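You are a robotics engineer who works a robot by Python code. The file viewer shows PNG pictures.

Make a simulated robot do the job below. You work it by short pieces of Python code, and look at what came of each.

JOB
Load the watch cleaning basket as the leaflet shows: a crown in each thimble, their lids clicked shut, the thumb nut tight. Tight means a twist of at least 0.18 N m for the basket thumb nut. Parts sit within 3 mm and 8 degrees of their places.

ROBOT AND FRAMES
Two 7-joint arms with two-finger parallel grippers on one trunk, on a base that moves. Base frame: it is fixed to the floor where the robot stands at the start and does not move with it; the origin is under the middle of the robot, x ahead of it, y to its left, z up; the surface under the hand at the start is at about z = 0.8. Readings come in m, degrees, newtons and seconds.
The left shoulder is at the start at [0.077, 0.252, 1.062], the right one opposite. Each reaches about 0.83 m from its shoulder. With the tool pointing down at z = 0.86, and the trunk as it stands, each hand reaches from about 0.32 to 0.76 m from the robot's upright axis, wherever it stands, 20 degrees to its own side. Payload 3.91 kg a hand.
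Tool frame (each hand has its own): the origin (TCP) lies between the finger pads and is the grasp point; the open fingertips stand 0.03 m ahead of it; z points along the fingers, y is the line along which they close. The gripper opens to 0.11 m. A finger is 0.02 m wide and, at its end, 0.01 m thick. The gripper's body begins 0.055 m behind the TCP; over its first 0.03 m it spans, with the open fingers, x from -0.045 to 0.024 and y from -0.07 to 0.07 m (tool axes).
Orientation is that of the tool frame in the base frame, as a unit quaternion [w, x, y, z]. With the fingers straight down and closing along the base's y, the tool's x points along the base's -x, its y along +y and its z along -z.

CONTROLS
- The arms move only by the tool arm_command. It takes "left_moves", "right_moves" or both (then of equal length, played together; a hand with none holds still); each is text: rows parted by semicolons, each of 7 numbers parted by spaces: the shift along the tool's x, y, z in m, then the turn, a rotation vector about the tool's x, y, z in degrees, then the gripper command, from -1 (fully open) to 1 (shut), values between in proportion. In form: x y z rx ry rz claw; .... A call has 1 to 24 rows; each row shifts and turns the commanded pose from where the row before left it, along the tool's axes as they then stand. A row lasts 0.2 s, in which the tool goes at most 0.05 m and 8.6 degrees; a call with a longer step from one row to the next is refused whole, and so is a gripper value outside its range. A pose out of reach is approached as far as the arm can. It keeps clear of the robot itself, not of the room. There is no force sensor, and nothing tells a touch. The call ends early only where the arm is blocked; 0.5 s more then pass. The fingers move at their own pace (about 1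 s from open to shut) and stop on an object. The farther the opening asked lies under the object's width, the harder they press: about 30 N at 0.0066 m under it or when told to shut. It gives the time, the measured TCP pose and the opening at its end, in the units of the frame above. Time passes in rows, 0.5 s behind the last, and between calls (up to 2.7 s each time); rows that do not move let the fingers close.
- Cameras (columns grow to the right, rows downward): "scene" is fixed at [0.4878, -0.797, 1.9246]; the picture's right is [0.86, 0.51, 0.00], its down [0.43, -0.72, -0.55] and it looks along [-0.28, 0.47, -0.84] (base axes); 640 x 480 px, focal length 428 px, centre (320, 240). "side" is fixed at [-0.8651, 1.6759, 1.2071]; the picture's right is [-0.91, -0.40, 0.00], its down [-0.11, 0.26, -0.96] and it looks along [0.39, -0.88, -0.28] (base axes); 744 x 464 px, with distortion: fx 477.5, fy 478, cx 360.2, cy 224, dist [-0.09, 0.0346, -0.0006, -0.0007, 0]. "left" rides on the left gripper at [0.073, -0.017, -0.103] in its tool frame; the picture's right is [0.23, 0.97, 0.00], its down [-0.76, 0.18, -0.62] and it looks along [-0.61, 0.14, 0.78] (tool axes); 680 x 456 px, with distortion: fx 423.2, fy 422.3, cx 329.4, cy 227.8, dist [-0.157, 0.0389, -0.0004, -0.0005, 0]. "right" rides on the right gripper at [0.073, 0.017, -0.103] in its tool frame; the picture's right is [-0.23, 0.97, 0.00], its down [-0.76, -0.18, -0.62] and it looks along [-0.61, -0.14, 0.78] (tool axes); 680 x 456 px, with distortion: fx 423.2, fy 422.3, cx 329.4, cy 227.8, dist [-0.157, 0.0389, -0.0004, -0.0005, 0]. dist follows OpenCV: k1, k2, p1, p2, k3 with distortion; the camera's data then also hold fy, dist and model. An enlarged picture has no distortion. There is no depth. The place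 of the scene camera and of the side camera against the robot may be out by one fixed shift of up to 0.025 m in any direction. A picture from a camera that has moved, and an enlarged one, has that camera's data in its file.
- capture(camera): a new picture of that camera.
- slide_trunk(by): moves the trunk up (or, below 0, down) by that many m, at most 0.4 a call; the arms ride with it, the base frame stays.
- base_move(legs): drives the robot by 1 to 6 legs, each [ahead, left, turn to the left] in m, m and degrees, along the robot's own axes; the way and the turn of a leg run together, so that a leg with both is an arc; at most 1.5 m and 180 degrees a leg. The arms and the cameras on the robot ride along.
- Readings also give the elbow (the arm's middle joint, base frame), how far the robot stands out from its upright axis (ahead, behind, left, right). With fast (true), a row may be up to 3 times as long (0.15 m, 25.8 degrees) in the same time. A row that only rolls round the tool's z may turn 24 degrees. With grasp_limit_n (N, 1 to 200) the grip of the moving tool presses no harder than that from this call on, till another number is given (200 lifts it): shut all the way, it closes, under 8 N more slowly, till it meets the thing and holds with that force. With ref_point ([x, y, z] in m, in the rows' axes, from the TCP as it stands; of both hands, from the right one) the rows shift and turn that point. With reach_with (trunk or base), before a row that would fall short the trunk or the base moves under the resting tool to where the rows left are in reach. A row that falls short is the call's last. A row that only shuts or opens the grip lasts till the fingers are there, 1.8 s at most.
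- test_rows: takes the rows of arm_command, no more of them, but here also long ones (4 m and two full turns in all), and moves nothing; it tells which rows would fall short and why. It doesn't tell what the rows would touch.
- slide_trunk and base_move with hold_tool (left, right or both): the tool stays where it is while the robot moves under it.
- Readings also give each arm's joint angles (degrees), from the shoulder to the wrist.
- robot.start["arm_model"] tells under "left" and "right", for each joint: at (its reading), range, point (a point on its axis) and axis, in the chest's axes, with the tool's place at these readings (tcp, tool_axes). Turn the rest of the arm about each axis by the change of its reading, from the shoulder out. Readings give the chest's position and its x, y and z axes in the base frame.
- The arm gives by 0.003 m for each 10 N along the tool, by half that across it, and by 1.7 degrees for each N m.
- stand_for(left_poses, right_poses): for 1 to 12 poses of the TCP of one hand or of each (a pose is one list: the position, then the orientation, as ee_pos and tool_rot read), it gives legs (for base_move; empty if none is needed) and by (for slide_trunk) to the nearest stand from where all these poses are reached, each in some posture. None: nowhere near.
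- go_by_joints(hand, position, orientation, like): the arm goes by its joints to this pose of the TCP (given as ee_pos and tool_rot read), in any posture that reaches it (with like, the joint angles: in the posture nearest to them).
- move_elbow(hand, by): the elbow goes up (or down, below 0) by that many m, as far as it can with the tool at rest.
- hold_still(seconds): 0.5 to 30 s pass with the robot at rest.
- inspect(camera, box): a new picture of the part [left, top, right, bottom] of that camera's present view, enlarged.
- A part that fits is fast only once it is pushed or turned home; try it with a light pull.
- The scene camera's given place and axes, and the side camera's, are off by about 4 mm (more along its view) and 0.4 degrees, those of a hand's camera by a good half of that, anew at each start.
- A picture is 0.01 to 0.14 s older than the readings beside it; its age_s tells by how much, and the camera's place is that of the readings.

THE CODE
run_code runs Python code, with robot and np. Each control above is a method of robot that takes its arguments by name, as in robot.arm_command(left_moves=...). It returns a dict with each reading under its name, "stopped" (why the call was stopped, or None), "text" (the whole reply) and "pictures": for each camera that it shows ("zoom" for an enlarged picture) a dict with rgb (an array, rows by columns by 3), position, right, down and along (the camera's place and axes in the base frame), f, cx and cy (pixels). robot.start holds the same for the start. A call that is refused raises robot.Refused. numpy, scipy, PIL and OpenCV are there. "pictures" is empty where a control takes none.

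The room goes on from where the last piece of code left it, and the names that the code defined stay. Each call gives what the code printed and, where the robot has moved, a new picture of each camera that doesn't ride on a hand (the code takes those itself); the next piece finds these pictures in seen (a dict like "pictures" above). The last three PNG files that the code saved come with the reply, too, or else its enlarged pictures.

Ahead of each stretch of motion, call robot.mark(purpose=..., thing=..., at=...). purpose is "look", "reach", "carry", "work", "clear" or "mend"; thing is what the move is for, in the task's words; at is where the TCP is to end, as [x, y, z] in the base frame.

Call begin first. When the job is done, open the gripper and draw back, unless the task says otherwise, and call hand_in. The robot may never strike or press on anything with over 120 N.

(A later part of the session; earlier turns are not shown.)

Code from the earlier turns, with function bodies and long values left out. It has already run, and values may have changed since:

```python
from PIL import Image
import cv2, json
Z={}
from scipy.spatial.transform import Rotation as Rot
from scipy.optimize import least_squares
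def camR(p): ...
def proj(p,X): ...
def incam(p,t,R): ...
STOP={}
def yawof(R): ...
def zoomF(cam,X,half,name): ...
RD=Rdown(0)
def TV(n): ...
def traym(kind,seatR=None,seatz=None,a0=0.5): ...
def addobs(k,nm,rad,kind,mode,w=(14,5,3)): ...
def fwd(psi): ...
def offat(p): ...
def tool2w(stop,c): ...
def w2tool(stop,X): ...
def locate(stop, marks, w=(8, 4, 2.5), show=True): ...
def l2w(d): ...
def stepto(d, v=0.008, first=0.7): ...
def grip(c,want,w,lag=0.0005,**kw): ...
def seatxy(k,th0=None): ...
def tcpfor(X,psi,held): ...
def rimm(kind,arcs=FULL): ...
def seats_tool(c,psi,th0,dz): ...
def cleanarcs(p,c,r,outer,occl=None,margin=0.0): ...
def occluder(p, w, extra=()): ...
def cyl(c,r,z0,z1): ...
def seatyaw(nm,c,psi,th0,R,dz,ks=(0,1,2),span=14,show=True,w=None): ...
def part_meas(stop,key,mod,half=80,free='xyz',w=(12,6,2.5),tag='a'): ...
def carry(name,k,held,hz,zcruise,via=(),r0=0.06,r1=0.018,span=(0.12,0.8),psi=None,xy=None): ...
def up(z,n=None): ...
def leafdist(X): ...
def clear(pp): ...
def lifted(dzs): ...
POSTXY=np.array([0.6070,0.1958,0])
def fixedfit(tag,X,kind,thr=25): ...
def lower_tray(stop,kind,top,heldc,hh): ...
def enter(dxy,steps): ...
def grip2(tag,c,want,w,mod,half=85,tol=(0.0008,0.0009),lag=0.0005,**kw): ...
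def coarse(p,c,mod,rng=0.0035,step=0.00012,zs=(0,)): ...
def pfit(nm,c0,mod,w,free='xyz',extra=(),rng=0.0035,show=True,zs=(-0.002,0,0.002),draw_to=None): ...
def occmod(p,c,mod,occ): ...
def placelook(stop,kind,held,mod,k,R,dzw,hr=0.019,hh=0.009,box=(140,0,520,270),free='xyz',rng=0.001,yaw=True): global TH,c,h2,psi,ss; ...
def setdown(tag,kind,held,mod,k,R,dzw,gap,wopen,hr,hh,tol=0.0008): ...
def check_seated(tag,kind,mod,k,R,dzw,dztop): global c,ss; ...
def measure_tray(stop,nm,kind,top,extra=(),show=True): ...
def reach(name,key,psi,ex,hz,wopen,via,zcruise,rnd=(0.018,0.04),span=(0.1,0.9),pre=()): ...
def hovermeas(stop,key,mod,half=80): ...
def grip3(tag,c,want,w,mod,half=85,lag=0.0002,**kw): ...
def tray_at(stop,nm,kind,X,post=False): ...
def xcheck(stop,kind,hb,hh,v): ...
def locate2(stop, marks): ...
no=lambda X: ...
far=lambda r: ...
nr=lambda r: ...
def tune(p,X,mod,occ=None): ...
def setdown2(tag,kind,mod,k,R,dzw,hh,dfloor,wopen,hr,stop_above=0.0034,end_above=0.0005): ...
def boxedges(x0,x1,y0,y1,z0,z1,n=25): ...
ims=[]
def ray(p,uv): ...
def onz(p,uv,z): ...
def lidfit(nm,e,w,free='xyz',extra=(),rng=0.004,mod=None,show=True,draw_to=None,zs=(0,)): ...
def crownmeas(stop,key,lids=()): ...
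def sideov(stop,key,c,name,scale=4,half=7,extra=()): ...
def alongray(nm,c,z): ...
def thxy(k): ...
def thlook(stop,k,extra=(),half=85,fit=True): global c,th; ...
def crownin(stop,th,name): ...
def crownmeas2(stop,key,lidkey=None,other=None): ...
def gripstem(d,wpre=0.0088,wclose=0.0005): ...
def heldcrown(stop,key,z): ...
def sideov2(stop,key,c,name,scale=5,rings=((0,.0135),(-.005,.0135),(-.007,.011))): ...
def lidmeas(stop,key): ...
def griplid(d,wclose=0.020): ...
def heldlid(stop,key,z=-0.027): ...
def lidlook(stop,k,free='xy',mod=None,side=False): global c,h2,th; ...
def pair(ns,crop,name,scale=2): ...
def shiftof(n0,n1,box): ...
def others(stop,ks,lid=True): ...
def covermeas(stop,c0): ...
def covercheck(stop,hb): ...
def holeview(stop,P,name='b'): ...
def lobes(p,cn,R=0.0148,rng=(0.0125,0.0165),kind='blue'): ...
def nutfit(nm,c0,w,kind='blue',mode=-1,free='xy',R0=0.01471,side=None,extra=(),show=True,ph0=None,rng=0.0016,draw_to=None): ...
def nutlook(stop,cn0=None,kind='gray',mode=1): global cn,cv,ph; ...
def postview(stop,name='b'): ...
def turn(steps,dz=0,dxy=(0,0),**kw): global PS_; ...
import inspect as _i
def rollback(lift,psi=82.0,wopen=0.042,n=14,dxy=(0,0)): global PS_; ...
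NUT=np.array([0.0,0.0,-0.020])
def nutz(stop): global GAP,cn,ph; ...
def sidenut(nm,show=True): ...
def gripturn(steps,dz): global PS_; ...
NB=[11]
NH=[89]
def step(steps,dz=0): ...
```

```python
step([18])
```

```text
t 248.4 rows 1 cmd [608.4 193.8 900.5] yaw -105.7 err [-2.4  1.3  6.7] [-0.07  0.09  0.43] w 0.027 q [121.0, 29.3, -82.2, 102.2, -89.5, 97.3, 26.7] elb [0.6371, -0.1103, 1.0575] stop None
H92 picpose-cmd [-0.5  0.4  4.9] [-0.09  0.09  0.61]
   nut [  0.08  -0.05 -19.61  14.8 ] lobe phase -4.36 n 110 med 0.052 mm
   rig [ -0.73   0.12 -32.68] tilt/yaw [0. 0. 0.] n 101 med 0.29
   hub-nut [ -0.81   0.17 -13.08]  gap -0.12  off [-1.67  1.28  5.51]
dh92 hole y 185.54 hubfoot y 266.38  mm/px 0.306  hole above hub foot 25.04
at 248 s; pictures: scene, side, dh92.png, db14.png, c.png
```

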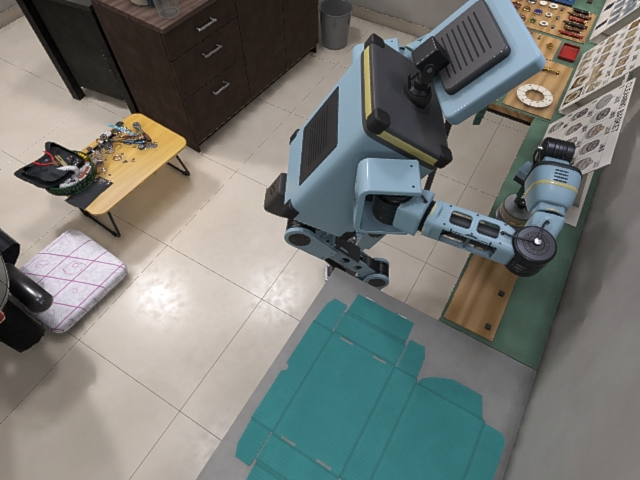

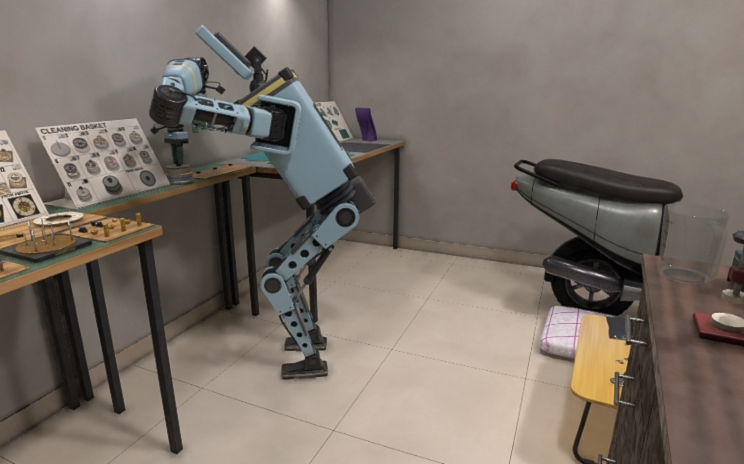

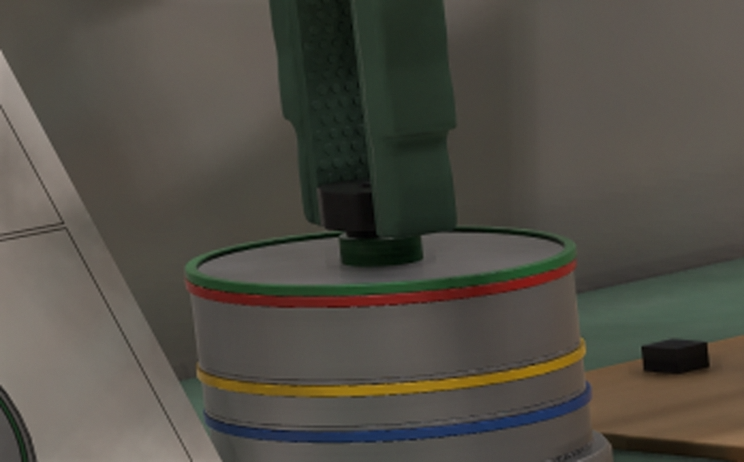

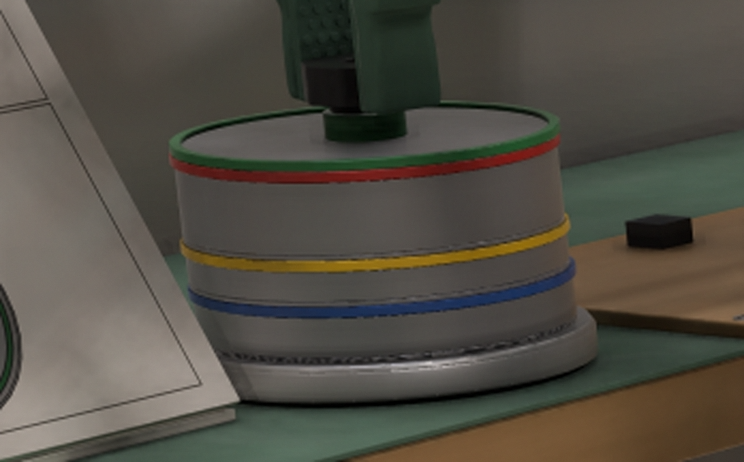

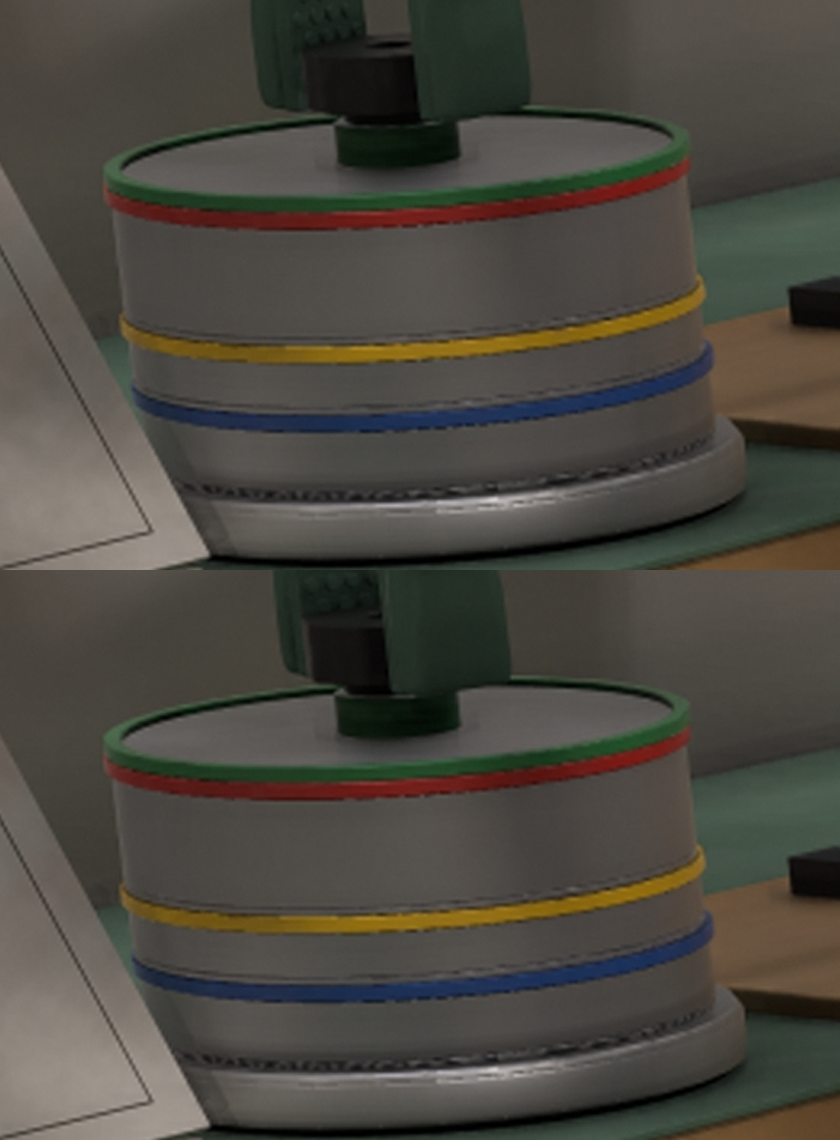

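```python
for h in ['H73','H74','H75','H76','H79','H82','H85','H86','H89','H90','H91','H92']:
    print(h,round(yawof(STOP[h]['cmd']['R']),2),np.round(STOP[h]['cmd']['p']*1000,1))
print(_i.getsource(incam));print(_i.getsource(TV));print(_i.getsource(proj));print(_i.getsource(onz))
ims=[np.asarray(Z[h]['rgb']).astype(np.uint8) for h in ['H75','H92','H82','H91']]
Image.fromarray(np.vstack([np.hstack(ims[:2]),np.hstack(ims[2:])])).save('c.png')
```

```text
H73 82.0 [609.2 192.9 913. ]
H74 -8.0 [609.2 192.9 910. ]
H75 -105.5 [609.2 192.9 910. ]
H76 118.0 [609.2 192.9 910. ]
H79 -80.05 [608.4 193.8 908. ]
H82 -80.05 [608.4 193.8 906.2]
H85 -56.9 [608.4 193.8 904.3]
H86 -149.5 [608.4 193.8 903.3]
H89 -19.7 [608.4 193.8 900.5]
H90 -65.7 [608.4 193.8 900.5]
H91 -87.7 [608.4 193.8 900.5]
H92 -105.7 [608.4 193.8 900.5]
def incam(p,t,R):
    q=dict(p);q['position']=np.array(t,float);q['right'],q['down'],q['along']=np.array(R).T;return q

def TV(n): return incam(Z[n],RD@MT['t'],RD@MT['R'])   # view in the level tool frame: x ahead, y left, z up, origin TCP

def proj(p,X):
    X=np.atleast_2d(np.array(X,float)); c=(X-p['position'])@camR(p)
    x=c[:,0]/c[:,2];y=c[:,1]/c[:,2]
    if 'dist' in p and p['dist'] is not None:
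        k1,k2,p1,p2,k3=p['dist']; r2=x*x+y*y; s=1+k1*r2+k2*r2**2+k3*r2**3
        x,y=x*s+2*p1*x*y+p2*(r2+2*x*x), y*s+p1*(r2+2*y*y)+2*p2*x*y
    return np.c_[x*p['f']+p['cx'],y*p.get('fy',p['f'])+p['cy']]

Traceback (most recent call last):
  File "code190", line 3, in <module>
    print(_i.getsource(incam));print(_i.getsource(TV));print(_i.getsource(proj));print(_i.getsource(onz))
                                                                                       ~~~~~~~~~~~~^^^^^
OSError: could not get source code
at 248 s; pictures: none, as the robot has not moved
```

```python
ims=[np.asarray(Z[h]['rgb']).astype(np.uint8) for h in ['H75','H92','H82','H91']]
Image.fromarray(np.vstack([np.hstack(ims[:2]),np.hstack(ims[2:])])).save('c.png')
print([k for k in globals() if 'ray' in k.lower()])
```

```text
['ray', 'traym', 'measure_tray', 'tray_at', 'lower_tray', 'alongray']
at 248 s; pictures: c.png
```

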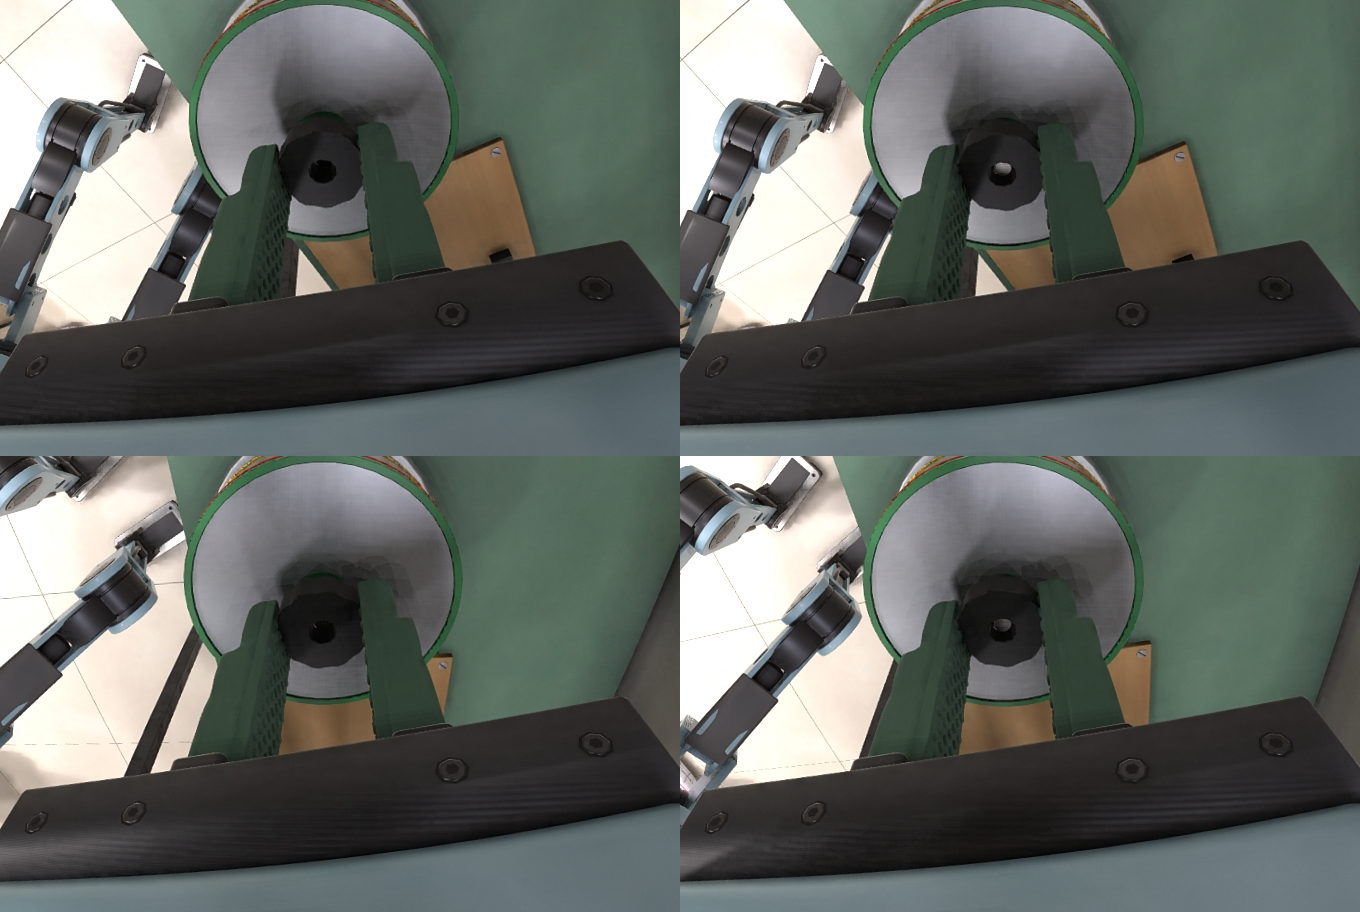

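```python
def undist(p,uv):
    K=np.array([[p['f'],0,p['cx']],[0,p.get('fy',p['f']),p['cy']],[0,0,1]])
    q=cv2.undistortPointsIter(np.array(uv,float).reshape(-1,1,2),K,np.array(p['dist'],float),None,None,(3,50,1e-9)).reshape(-1,2)
    return np.c_[q,np.ones(len(q))]
def segs(h):
    p=TV(h);im=np.asarray(p['rgb']).astype(np.uint8)
    K=np.array([[p['f'],0,p['cx']],[0,p.get('fy',p['f']),p['cy']],[0,0,1]]);K2=np.array([[800,0,760],[0,800,520],[0,0,1.]])
    m1,m2=cv2.initUndistortRectifyMap(K,np.array(p['dist'],float),None,K2,(1560,1040),cv2.CV_32FC1)
    u=cv2.remap(im,m1,m2,cv2.INTER_CUBIC,borderMode=cv2.BORDER_REPLICATE)
    g=cv2.cvtColor(u,cv2.COLOR_RGB2GRAY);L=cv2.createLineSegmentDetector(cv2.LSD_REFINE_STD,scale=0.6).detect(g)[0].reshape(-1,4)
    out=[];Rc=camR(p);Rw=STOP[h]['cmd']['R']@RD.T
    for l in L:
        ln=np.hypot(l[2]-l[0],l[3]-l[1])
        if ln<70: continue
        c=((l[:2]+l[2:])/2).astype(int)
        if not(3<m1[c[1],c[0]]<676 and 3<m2[c[1],c[0]]<340-0.16*m1[c[1],c[0]]-8): continue
        a=np.r_[(l[:2]-[760,520])/800,1];b=np.r_[(l[2:]-[760,520])/800,1]
        a=Rw@Rc@a;b=Rw@Rc@b;n=np.cross(a,b);n/=np.linalg.norm(n)
        az=np.degrees(np.arctan2(n[0],-n[1]))%180
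        out.append((az,ln,n,l))
    return out,u
vis=[]
for h in ['H75','H82','H90','H91','H92']:
    o,u=segs(h);u=u.copy()
    for az,ln,n,l in o:
        cv2.line(u,tuple(l[:2].astype(int)),tuple(l[2:].astype(int)),(255,0,255),1);cv2.putText(u,'%.2f'%az,tuple(((l[:2]+l[2:])/2).astype(int)),0,0.6,(255,0,0),2)
    vis.append(u[:850])
    print(h,[(round(a,2),int(l)) for a,l,_,_ in sorted(o,key=lambda t:t[0])])
Image.fromarray(vis[0]).save('a.png');Image.fromarray(vis[-1]).save('b.png')
```

```text
H75 [(np.float64(17.05), 83), (np.float64(19.72), 70), (np.float64(20.46), 73), (np.float64(21.19), 84), (np.float64(21.39), 75), (np.float64(24.29), 99), (np.float64(26.55), 89), (np.float64(27.11), 123), (np.float64(37.01), 103), (np.float64(55.3), 90), (np.float64(74.1), 79), (np.float64(83.93), 127), (np.float64(89.27), 153), (np.float64(89.34), 155), (np.float64(89.44), 115), (np.float64(89.45), 143), (np.float64(89.55), 99), (np.float64(89.6), 230), (np.float64(89.61), 150), (np.float64(89.66), 155), (np.float64(154.43), 73), (np.float64(179.37), 87), (np.float64(179.5), 271), (np.float64(179.57), 187), (np.float64(179.6), 268), (np.float64(179.6), 192), (np.float64(179.91), 113)]
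H82 [(np.float64(5.61), 71), (np.float64(28.37), 229), (np.float64(28.89), 78), (np.float64(29.97), 79), (np.float64(31.25), 75), (np.float64(32.12), 94), (np.float64(32.3), 77), (np.float64(32.52), 163), (np.float64(32.53), 73), (np.float64(54.66), 331), (np.float64(57.19), 92), (np.float64(58.14), 279), (np.float64(62.45), 106), (np.float64(65.94), 70), (np.float64(89.42), 366), (np.float64(89.69), 106), (np.float64(89.74), 193), (np.float64(89.82), 181), (np.float64(89.89), 97), (np.float64(89.94), 181), (np.float64(90.0), 183), (np.float64(96.14), 76), (np.float64(109.27), 123), (np.float64(168.06), 77), (np.float64(176.68), 84), (np.float64(179.28), 75)]
H90 [(np.float64(0.28), 84), (np.float64(0.72), 83), (np.float64(1.86), 72), (np.float64(24.76), 73), (np.float64(24.84), 94), (np.float64(26.0), 75), (np.float64(28.43), 72), (np.float64(28.68), 93), (np.float64(33.99), 87), (np.float64(34.98), 73), (np.float64(55.84), 572), (np.float64(58.5), 81), (np.float64(59.36), 496), (np.float64(81.73), 73), (np.float64(89.34), 385), (np.float64(89.56), 174), (np.float64(89.65), 660), (np.float64(89.67), 194), (np.float64(89.81), 198), (np.float64(123.44), 123), (np.float64(143.88), 74), (np.float64(178.42), 258), (np.float64(179.62), 139), (np.float64(179.64), 141)]
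H91 [(np.float64(2.45), 81), (np.float64(28.02), 91), (np.float64(28.02), 172), (np.float64(28.12), 107), (np.float64(28.59), 82), (np.float64(30.8), 73), (np.float64(31.53), 88), (np.float64(31.97), 149), (np.float64(32.08), 70), (np.float64(32.73), 78), (np.float64(53.74), 207), (np.float64(54.69), 104), (np.float64(60.02), 73), (np.float64(89.43), 322), (np.float64(89.51), 123), (np.float64(89.58), 106), (np.float64(89.6), 199), (np.float64(89.62), 146), (np.float64(89.76), 180), (np.float64(101.43), 122), (np.float64(160.18), 74), (np.float64(161.7), 70)]
H92 [(np.float64(16.76), 101), (np.float64(20.78), 84), (np.float64(21.09), 161), (np.float64(24.15), 90), (np.float64(25.97), 77), (np.float64(26.91), 117), (np.float64(27.81), 95), (np.float64(36.81), 101), (np.float64(41.98), 73), (np.float64(46.53), 70), (np.float64(55.17), 80), (np.float64(83.31), 115), (np.float64(89.27), 152), (np.float64(89.35), 92), (np.float64(89.39), 222), (np.float64(89.44), 155), (np.float64(89.44), 152), (np.float64(89.46), 152), (np.float64(89.59), 87), (np.float64(89.7), 155), (np.float64(145.16), 73), (np.float64(163.84), 81), (np.float64(164.97), 73), (np.float64(179.37), 188), (np.float64(179.38), 271), (np.float64(179.41), 200), (np.float64(179.42), 96), (np.float64(179.43), 271), (np.float64(179.58), 112)]
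at 248 s; pictures: a.png, b.png
```

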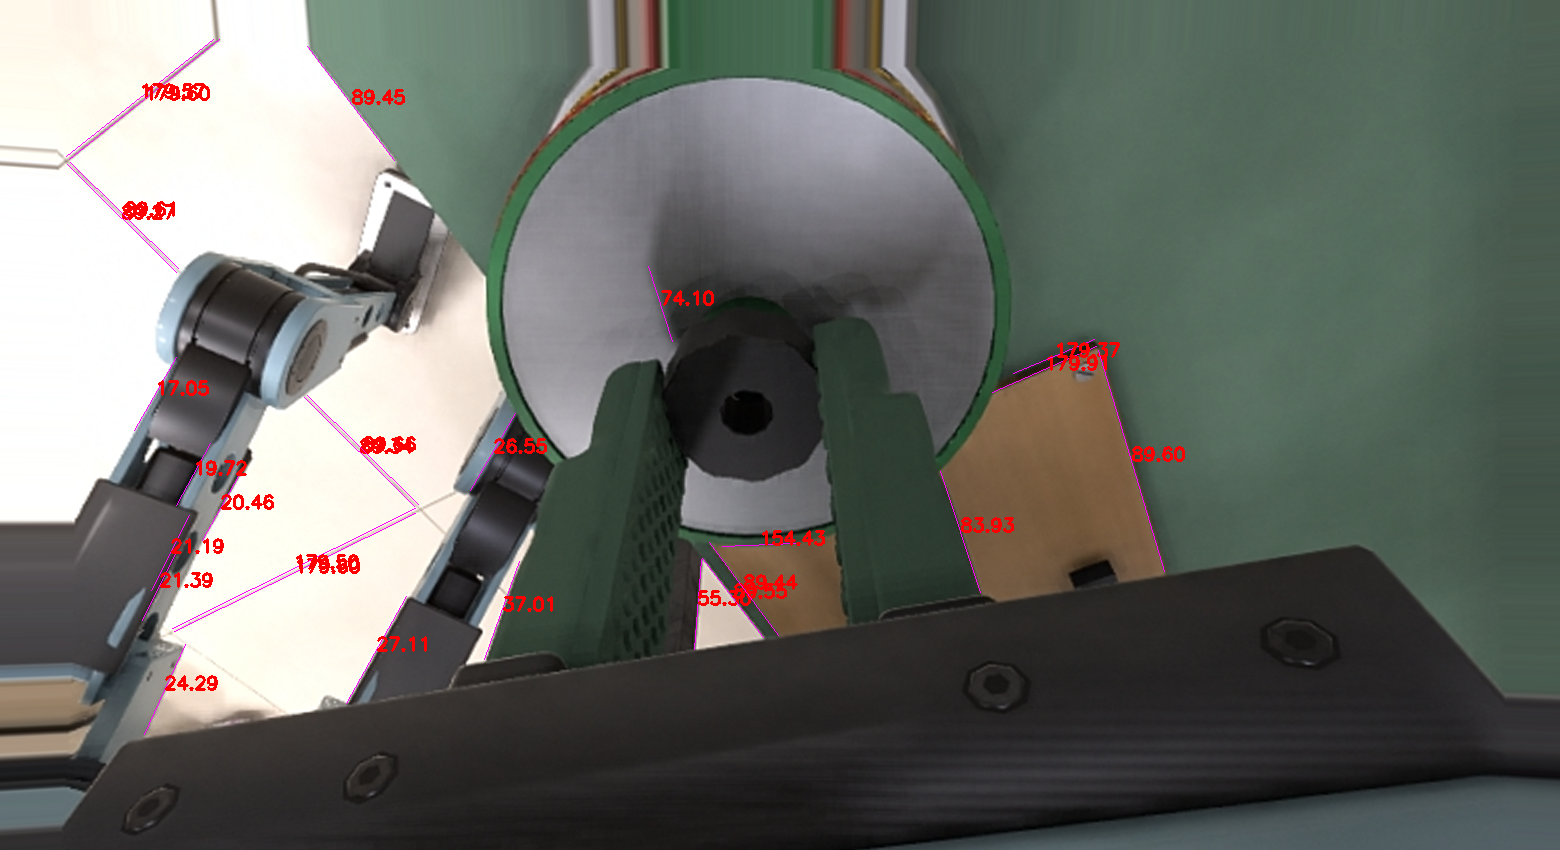

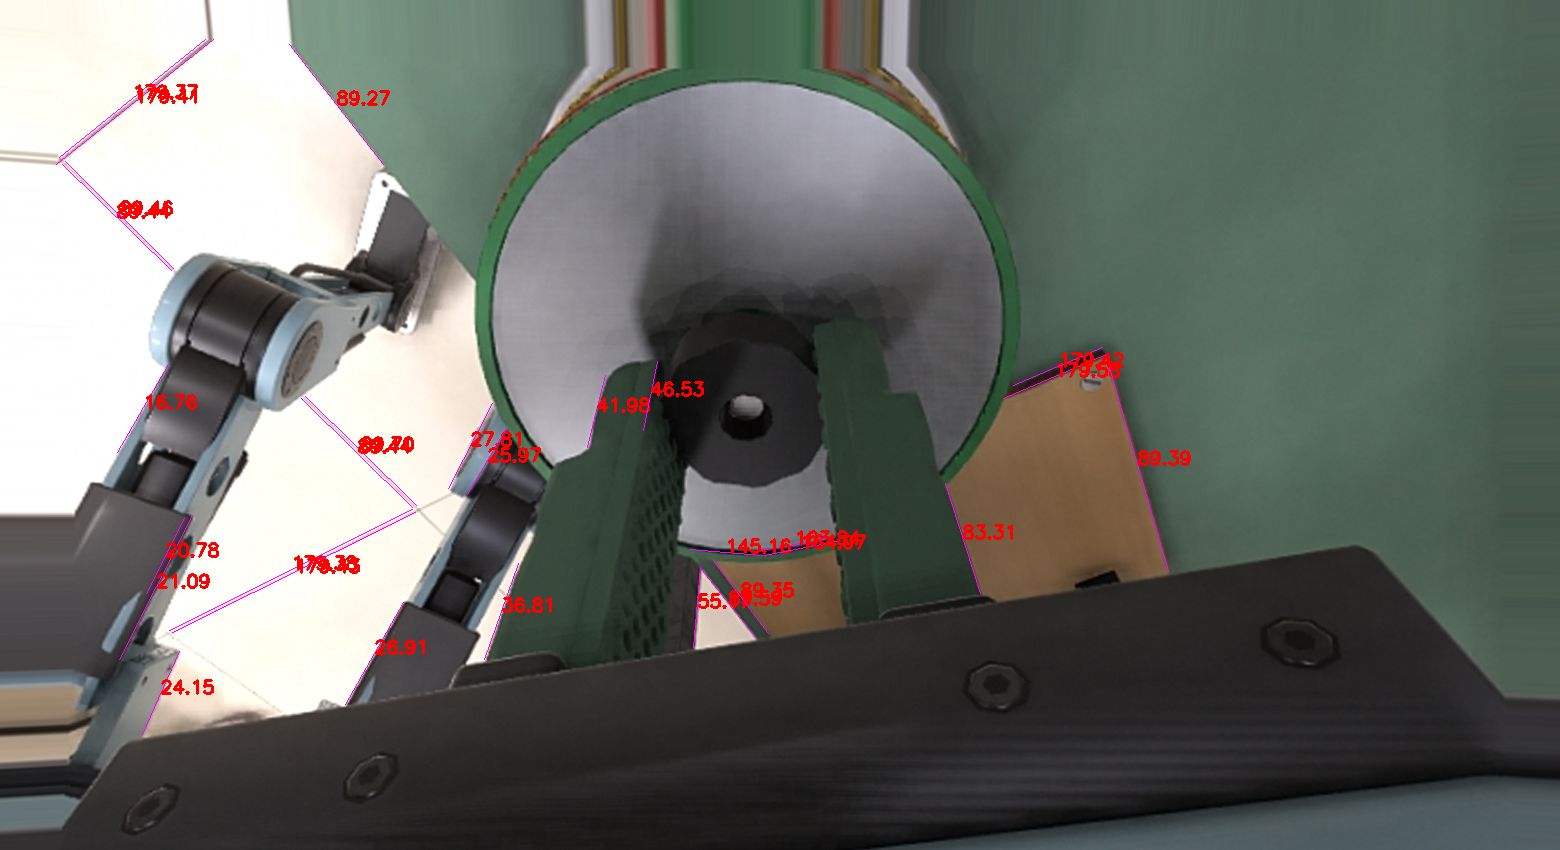

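```python
def lag(h,show=True):
    o,_=segs(h);N=[];Dv=[];W=[]
    for az,ln,n,l in o:
        for a0,d in ((89.4,[0,1,0]),(179.4,[1,0,0])):
            if abs((az-a0+90)%180-90)<1.1: N.append(n);Dv.append(d);W.append(min(ln,300)**1.5/200**1.5)
    N=np.array(N);Dv=np.array(Dv,float);W=np.array(W)
    f=lambda x: np.r_[np.degrees(np.sum(Rot.from_rotvec(np.radians(x)).apply(N)*Dv,1))*W/0.05,x[:2]/0.15]
    s=least_squares(f,[0,0,0.5],loss='soft_l1');Cv=np.linalg.inv(s.jac.T@s.jac)
    if show: print(h,'yaw %.1f'%yawof(STOP[h]['cmd']['R']),'true-cmd tilt',np.round(s.x[:2],2),'yaw lag %.2f +- %.2f'%(s.x[2],Cv[2,2]**.5),'n',len(N))
    return s.x[2]
for h in ['H74','H75','H76','H77','H79','H80','H81','H82','H83','H84','H85','H86','H87','H88','H89','H90','H91','H92']: lag(h)
step([16]);lag('H93')
```

```text
H74 yaw -8.0 true-cmd tilt [0.14 0.18] yaw lag 0.40 +- 0.02 n 15
H75 yaw -105.5 true-cmd tilt [0.12 0.02] yaw lag 0.43 +- 0.02 n 14
H76 yaw 118.0 true-cmd tilt [0.02 0.06] yaw lag 0.38 +- 0.03 n 15
H77 yaw 82.0 true-cmd tilt [-0.01  0.27] yaw lag 0.45 +- 0.02 n 12
H79 yaw -80.0 true-cmd tilt [-0.07  0.  ] yaw lag 0.42 +- 0.05 n 6
H80 yaw 117.9 true-cmd tilt [-0.    0.13] yaw lag 0.47 +- 0.03 n 14
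H81 yaw 82.0 true-cmd tilt [0.3  0.04] yaw lag 0.16 +- 0.02 n 13
H82 yaw -80.0 true-cmd tilt [-0.25  0.02] yaw lag 0.34 +- 0.04 n 8
H83 yaw 117.9 true-cmd tilt [0.18 0.2 ] yaw lag 0.04 +- 0.03 n 16
H84 yaw 82.0 true-cmd tilt [0.05 0.23] yaw lag 0.21 +- 0.02 n 13
H85 yaw -56.9 true-cmd tilt [-0.1  -0.05] yaw lag 0.27 +- 0.02 n 15
H86 yaw -149.5 true-cmd tilt [ 0.03 -0.09] yaw lag 0.08 +- 0.02 n 13
H87 yaw 117.9 true-cmd tilt [-0.02  0.12] yaw lag 0.64 +- 0.03 n 15
H88 yaw 72.9 true-cmd tilt [0.3  0.09] yaw lag 0.26 +- 0.02 n 13
H89 yaw -19.7 true-cmd tilt [-0.09  0.03] yaw lag 0.26 +- 0.02 n 12
H90 yaw -65.7 true-cmd tilt [-0.22 -0.11] yaw lag 0.44 +- 0.03 n 9
H91 yaw -87.7 true-cmd tilt [-0.11  0.  ] yaw lag 0.46 +- 0.04 n 6
H92 yaw -105.7 true-cmd tilt [-0.06 -0.03] yaw lag 0.60 +- 0.02 n 14
t 248.9 rows 1 cmd [608.4 193.8 900.5] yaw -121.7 err [-2.6  1.4  6.7] [-0.16  0.04  0.62] w 0.027 q [120.7, 29.3, -81.9, 102.2, -89.7, 97.5, 42.6] elb [0.6399, -0.1107, 1.0559] stop None
H93 picpose-cmd [-2.9  0.3  5.6] [-0.08 -0.02  0.6 ]
   nut [  0.08  -0.05 -19.61  14.8 ] lobe phase -4.34 n 110 med 0.049 mm
   rig [ -0.76   0.14 -32.59] tilt/yaw [0. 0. 0.] n 101 med 0.25
   hub-nut [ -0.84   0.19 -12.98]  gap -0.22  off [-1.87  1.38  5.41]
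dh93 hole y 161.49 hubfoot y 266.93  mm/px 0.306  hole above hub foot 32.67
H93 yaw -121.7 true-cmd tilt [-0.17 -0.02] yaw lag 0.74 +- 0.02 n 16
at 249 s; pictures: scene, side, dh93.png, db15.png, c.png
```

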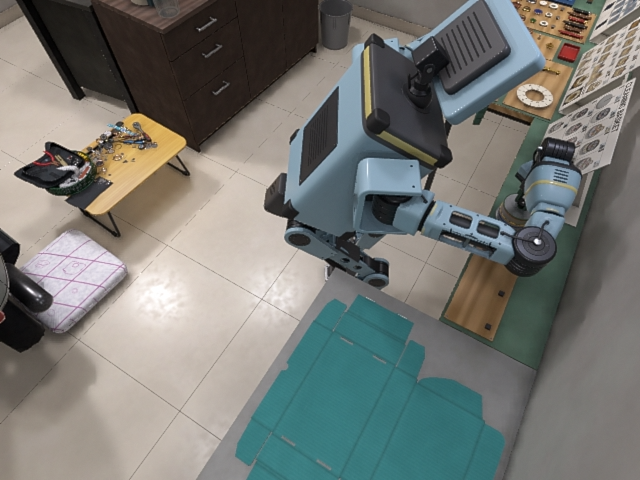

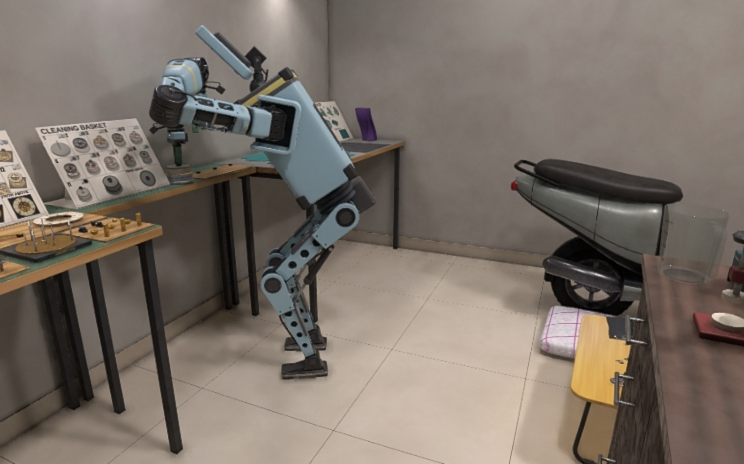

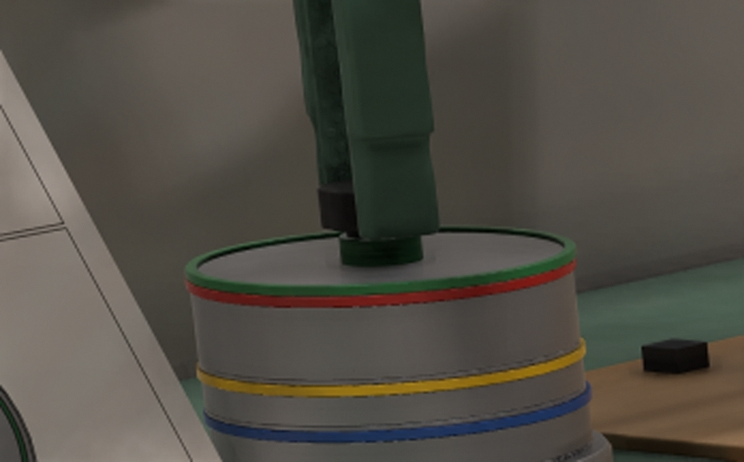

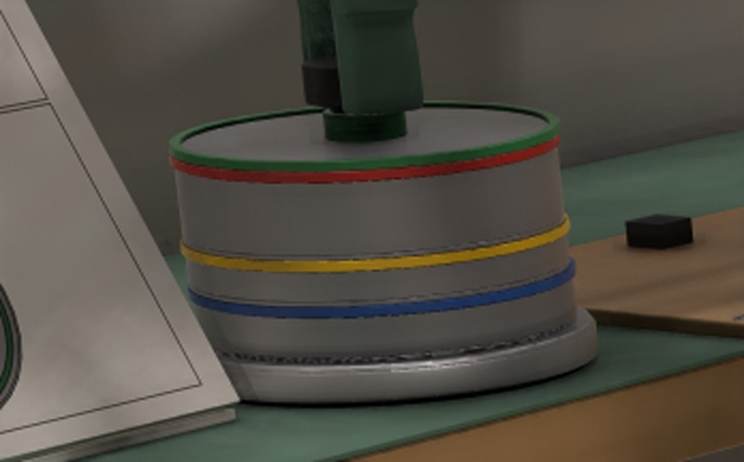

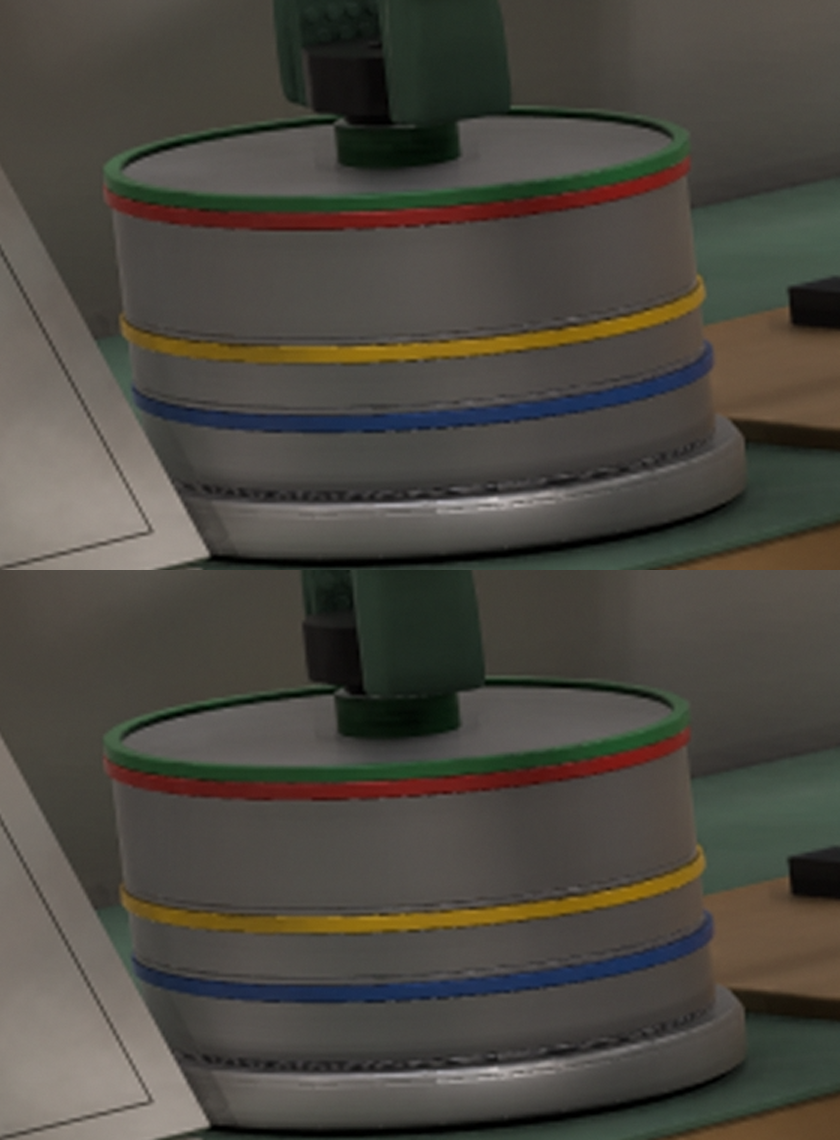

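```python
step([18]);lag('H94')
```

```text
t 249.7 rows 1 cmd [608.4 193.8 900.5] yaw -139.7 err [-1.5  2.8  6.6] [-0.07 -0.15  0.81] w 0.027 q [120.5, 29.2, -81.6, 102.3, -90.0, 97.8, 60.5] elb [0.6376, -0.106, 1.0575] stop None
H94 picpose-cmd [-3.3  0.8  5.9] [-0.12  0.03  0.98]
   nut [  0.23  -0.05 -19.61  14.8 ] lobe phase -3.91 n 112 med 0.046 mm
   rig [ -0.68   0.09 -32.57] tilt/yaw [0. 0. 0.] n 101 med 0.23
   hub-nut [ -0.91   0.15 -12.96]  gap -0.24  off [-1.94  1.58  5.39]
dh94 hole y nan hubfoot y 266.87  mm/px 0.306  hole above hub foot nan
H94 yaw -139.7 true-cmd tilt [-0.14 -0.06] yaw lag 1.06 +- 0.02 n 13
at 250 s; pictures: scene, side, dh94.png, db16.png, c.png
```

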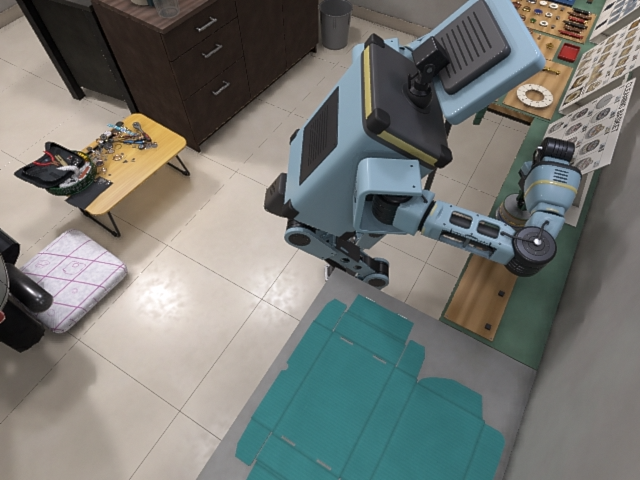

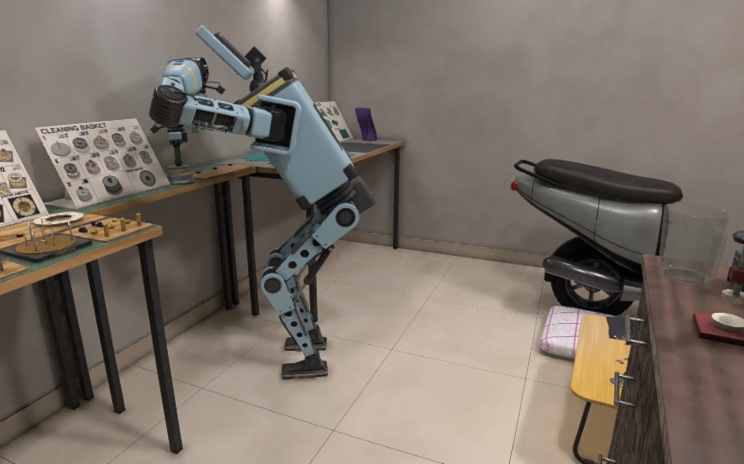

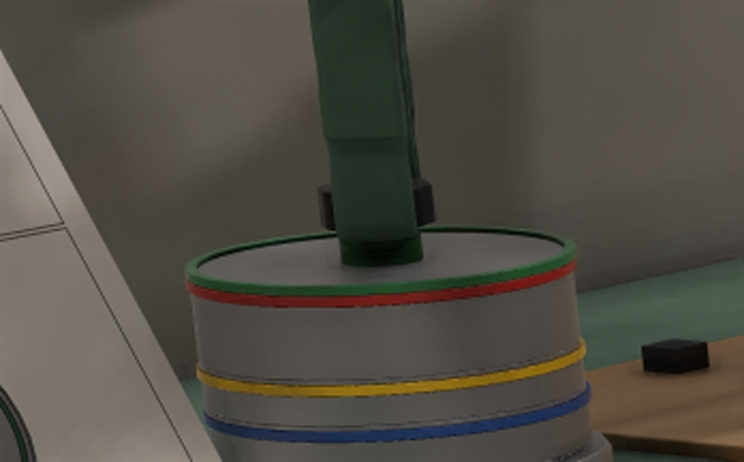

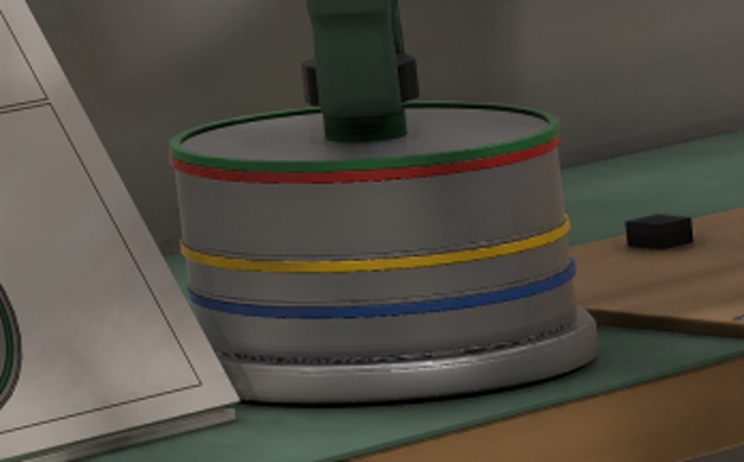

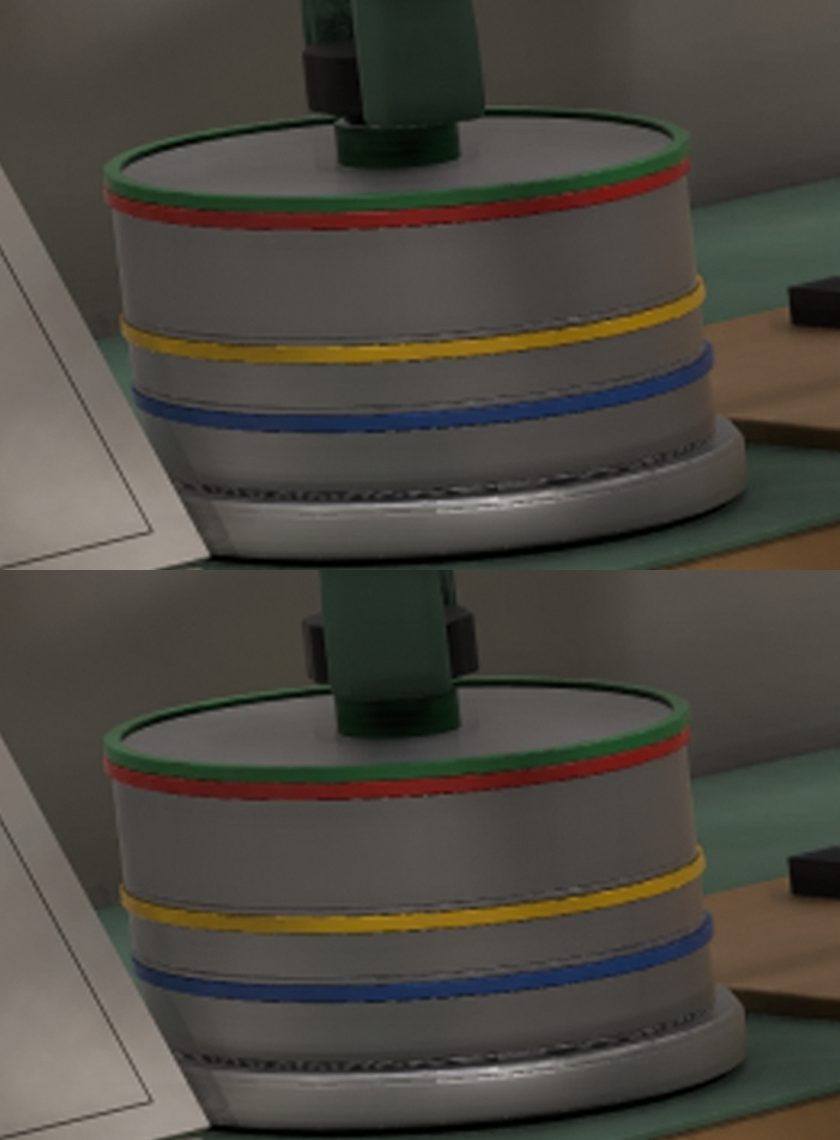

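```python
def G(n): return cv2.GaussianBlur(np.asarray(Z[n]['rgb']).astype(np.float32).mean(2),(0,0),1.0)
rows=[]
for a,b in [('db13','db14'),('db14','db15'),('db15','db16')]:
    A_,B_=G(a),G(b);B_=B_*A_[200:400,180:590].mean()/B_[200:400,180:590].mean()
    d=(B_-A_)[90:420,150:620];print(a,b,'rms band',np.round(np.std((B_-A_)[335:375,240:560]),2))
    rows.append(np.clip(128+d*12,0,255).astype(np.uint8))
Image.fromarray(cv2.resize(np.vstack(rows),None,fx=1.4,fy=1.4)).save('a.png')
pair(['db14','db15','db16'],(200,280,610,410),'b',3)
ims=[np.asarray(Z[h]['rgb']).astype(np.uint8) for h in ['h93a','h94a']]
Image.fromarray(np.vstack(ims)).save('c.png')
```

```text
db13 db14 rms band 1.08
db14 db15 rms band 1.31
db15 db16 rms band 1.48
at 250 s; pictures: a.png, b.png, c.png
```

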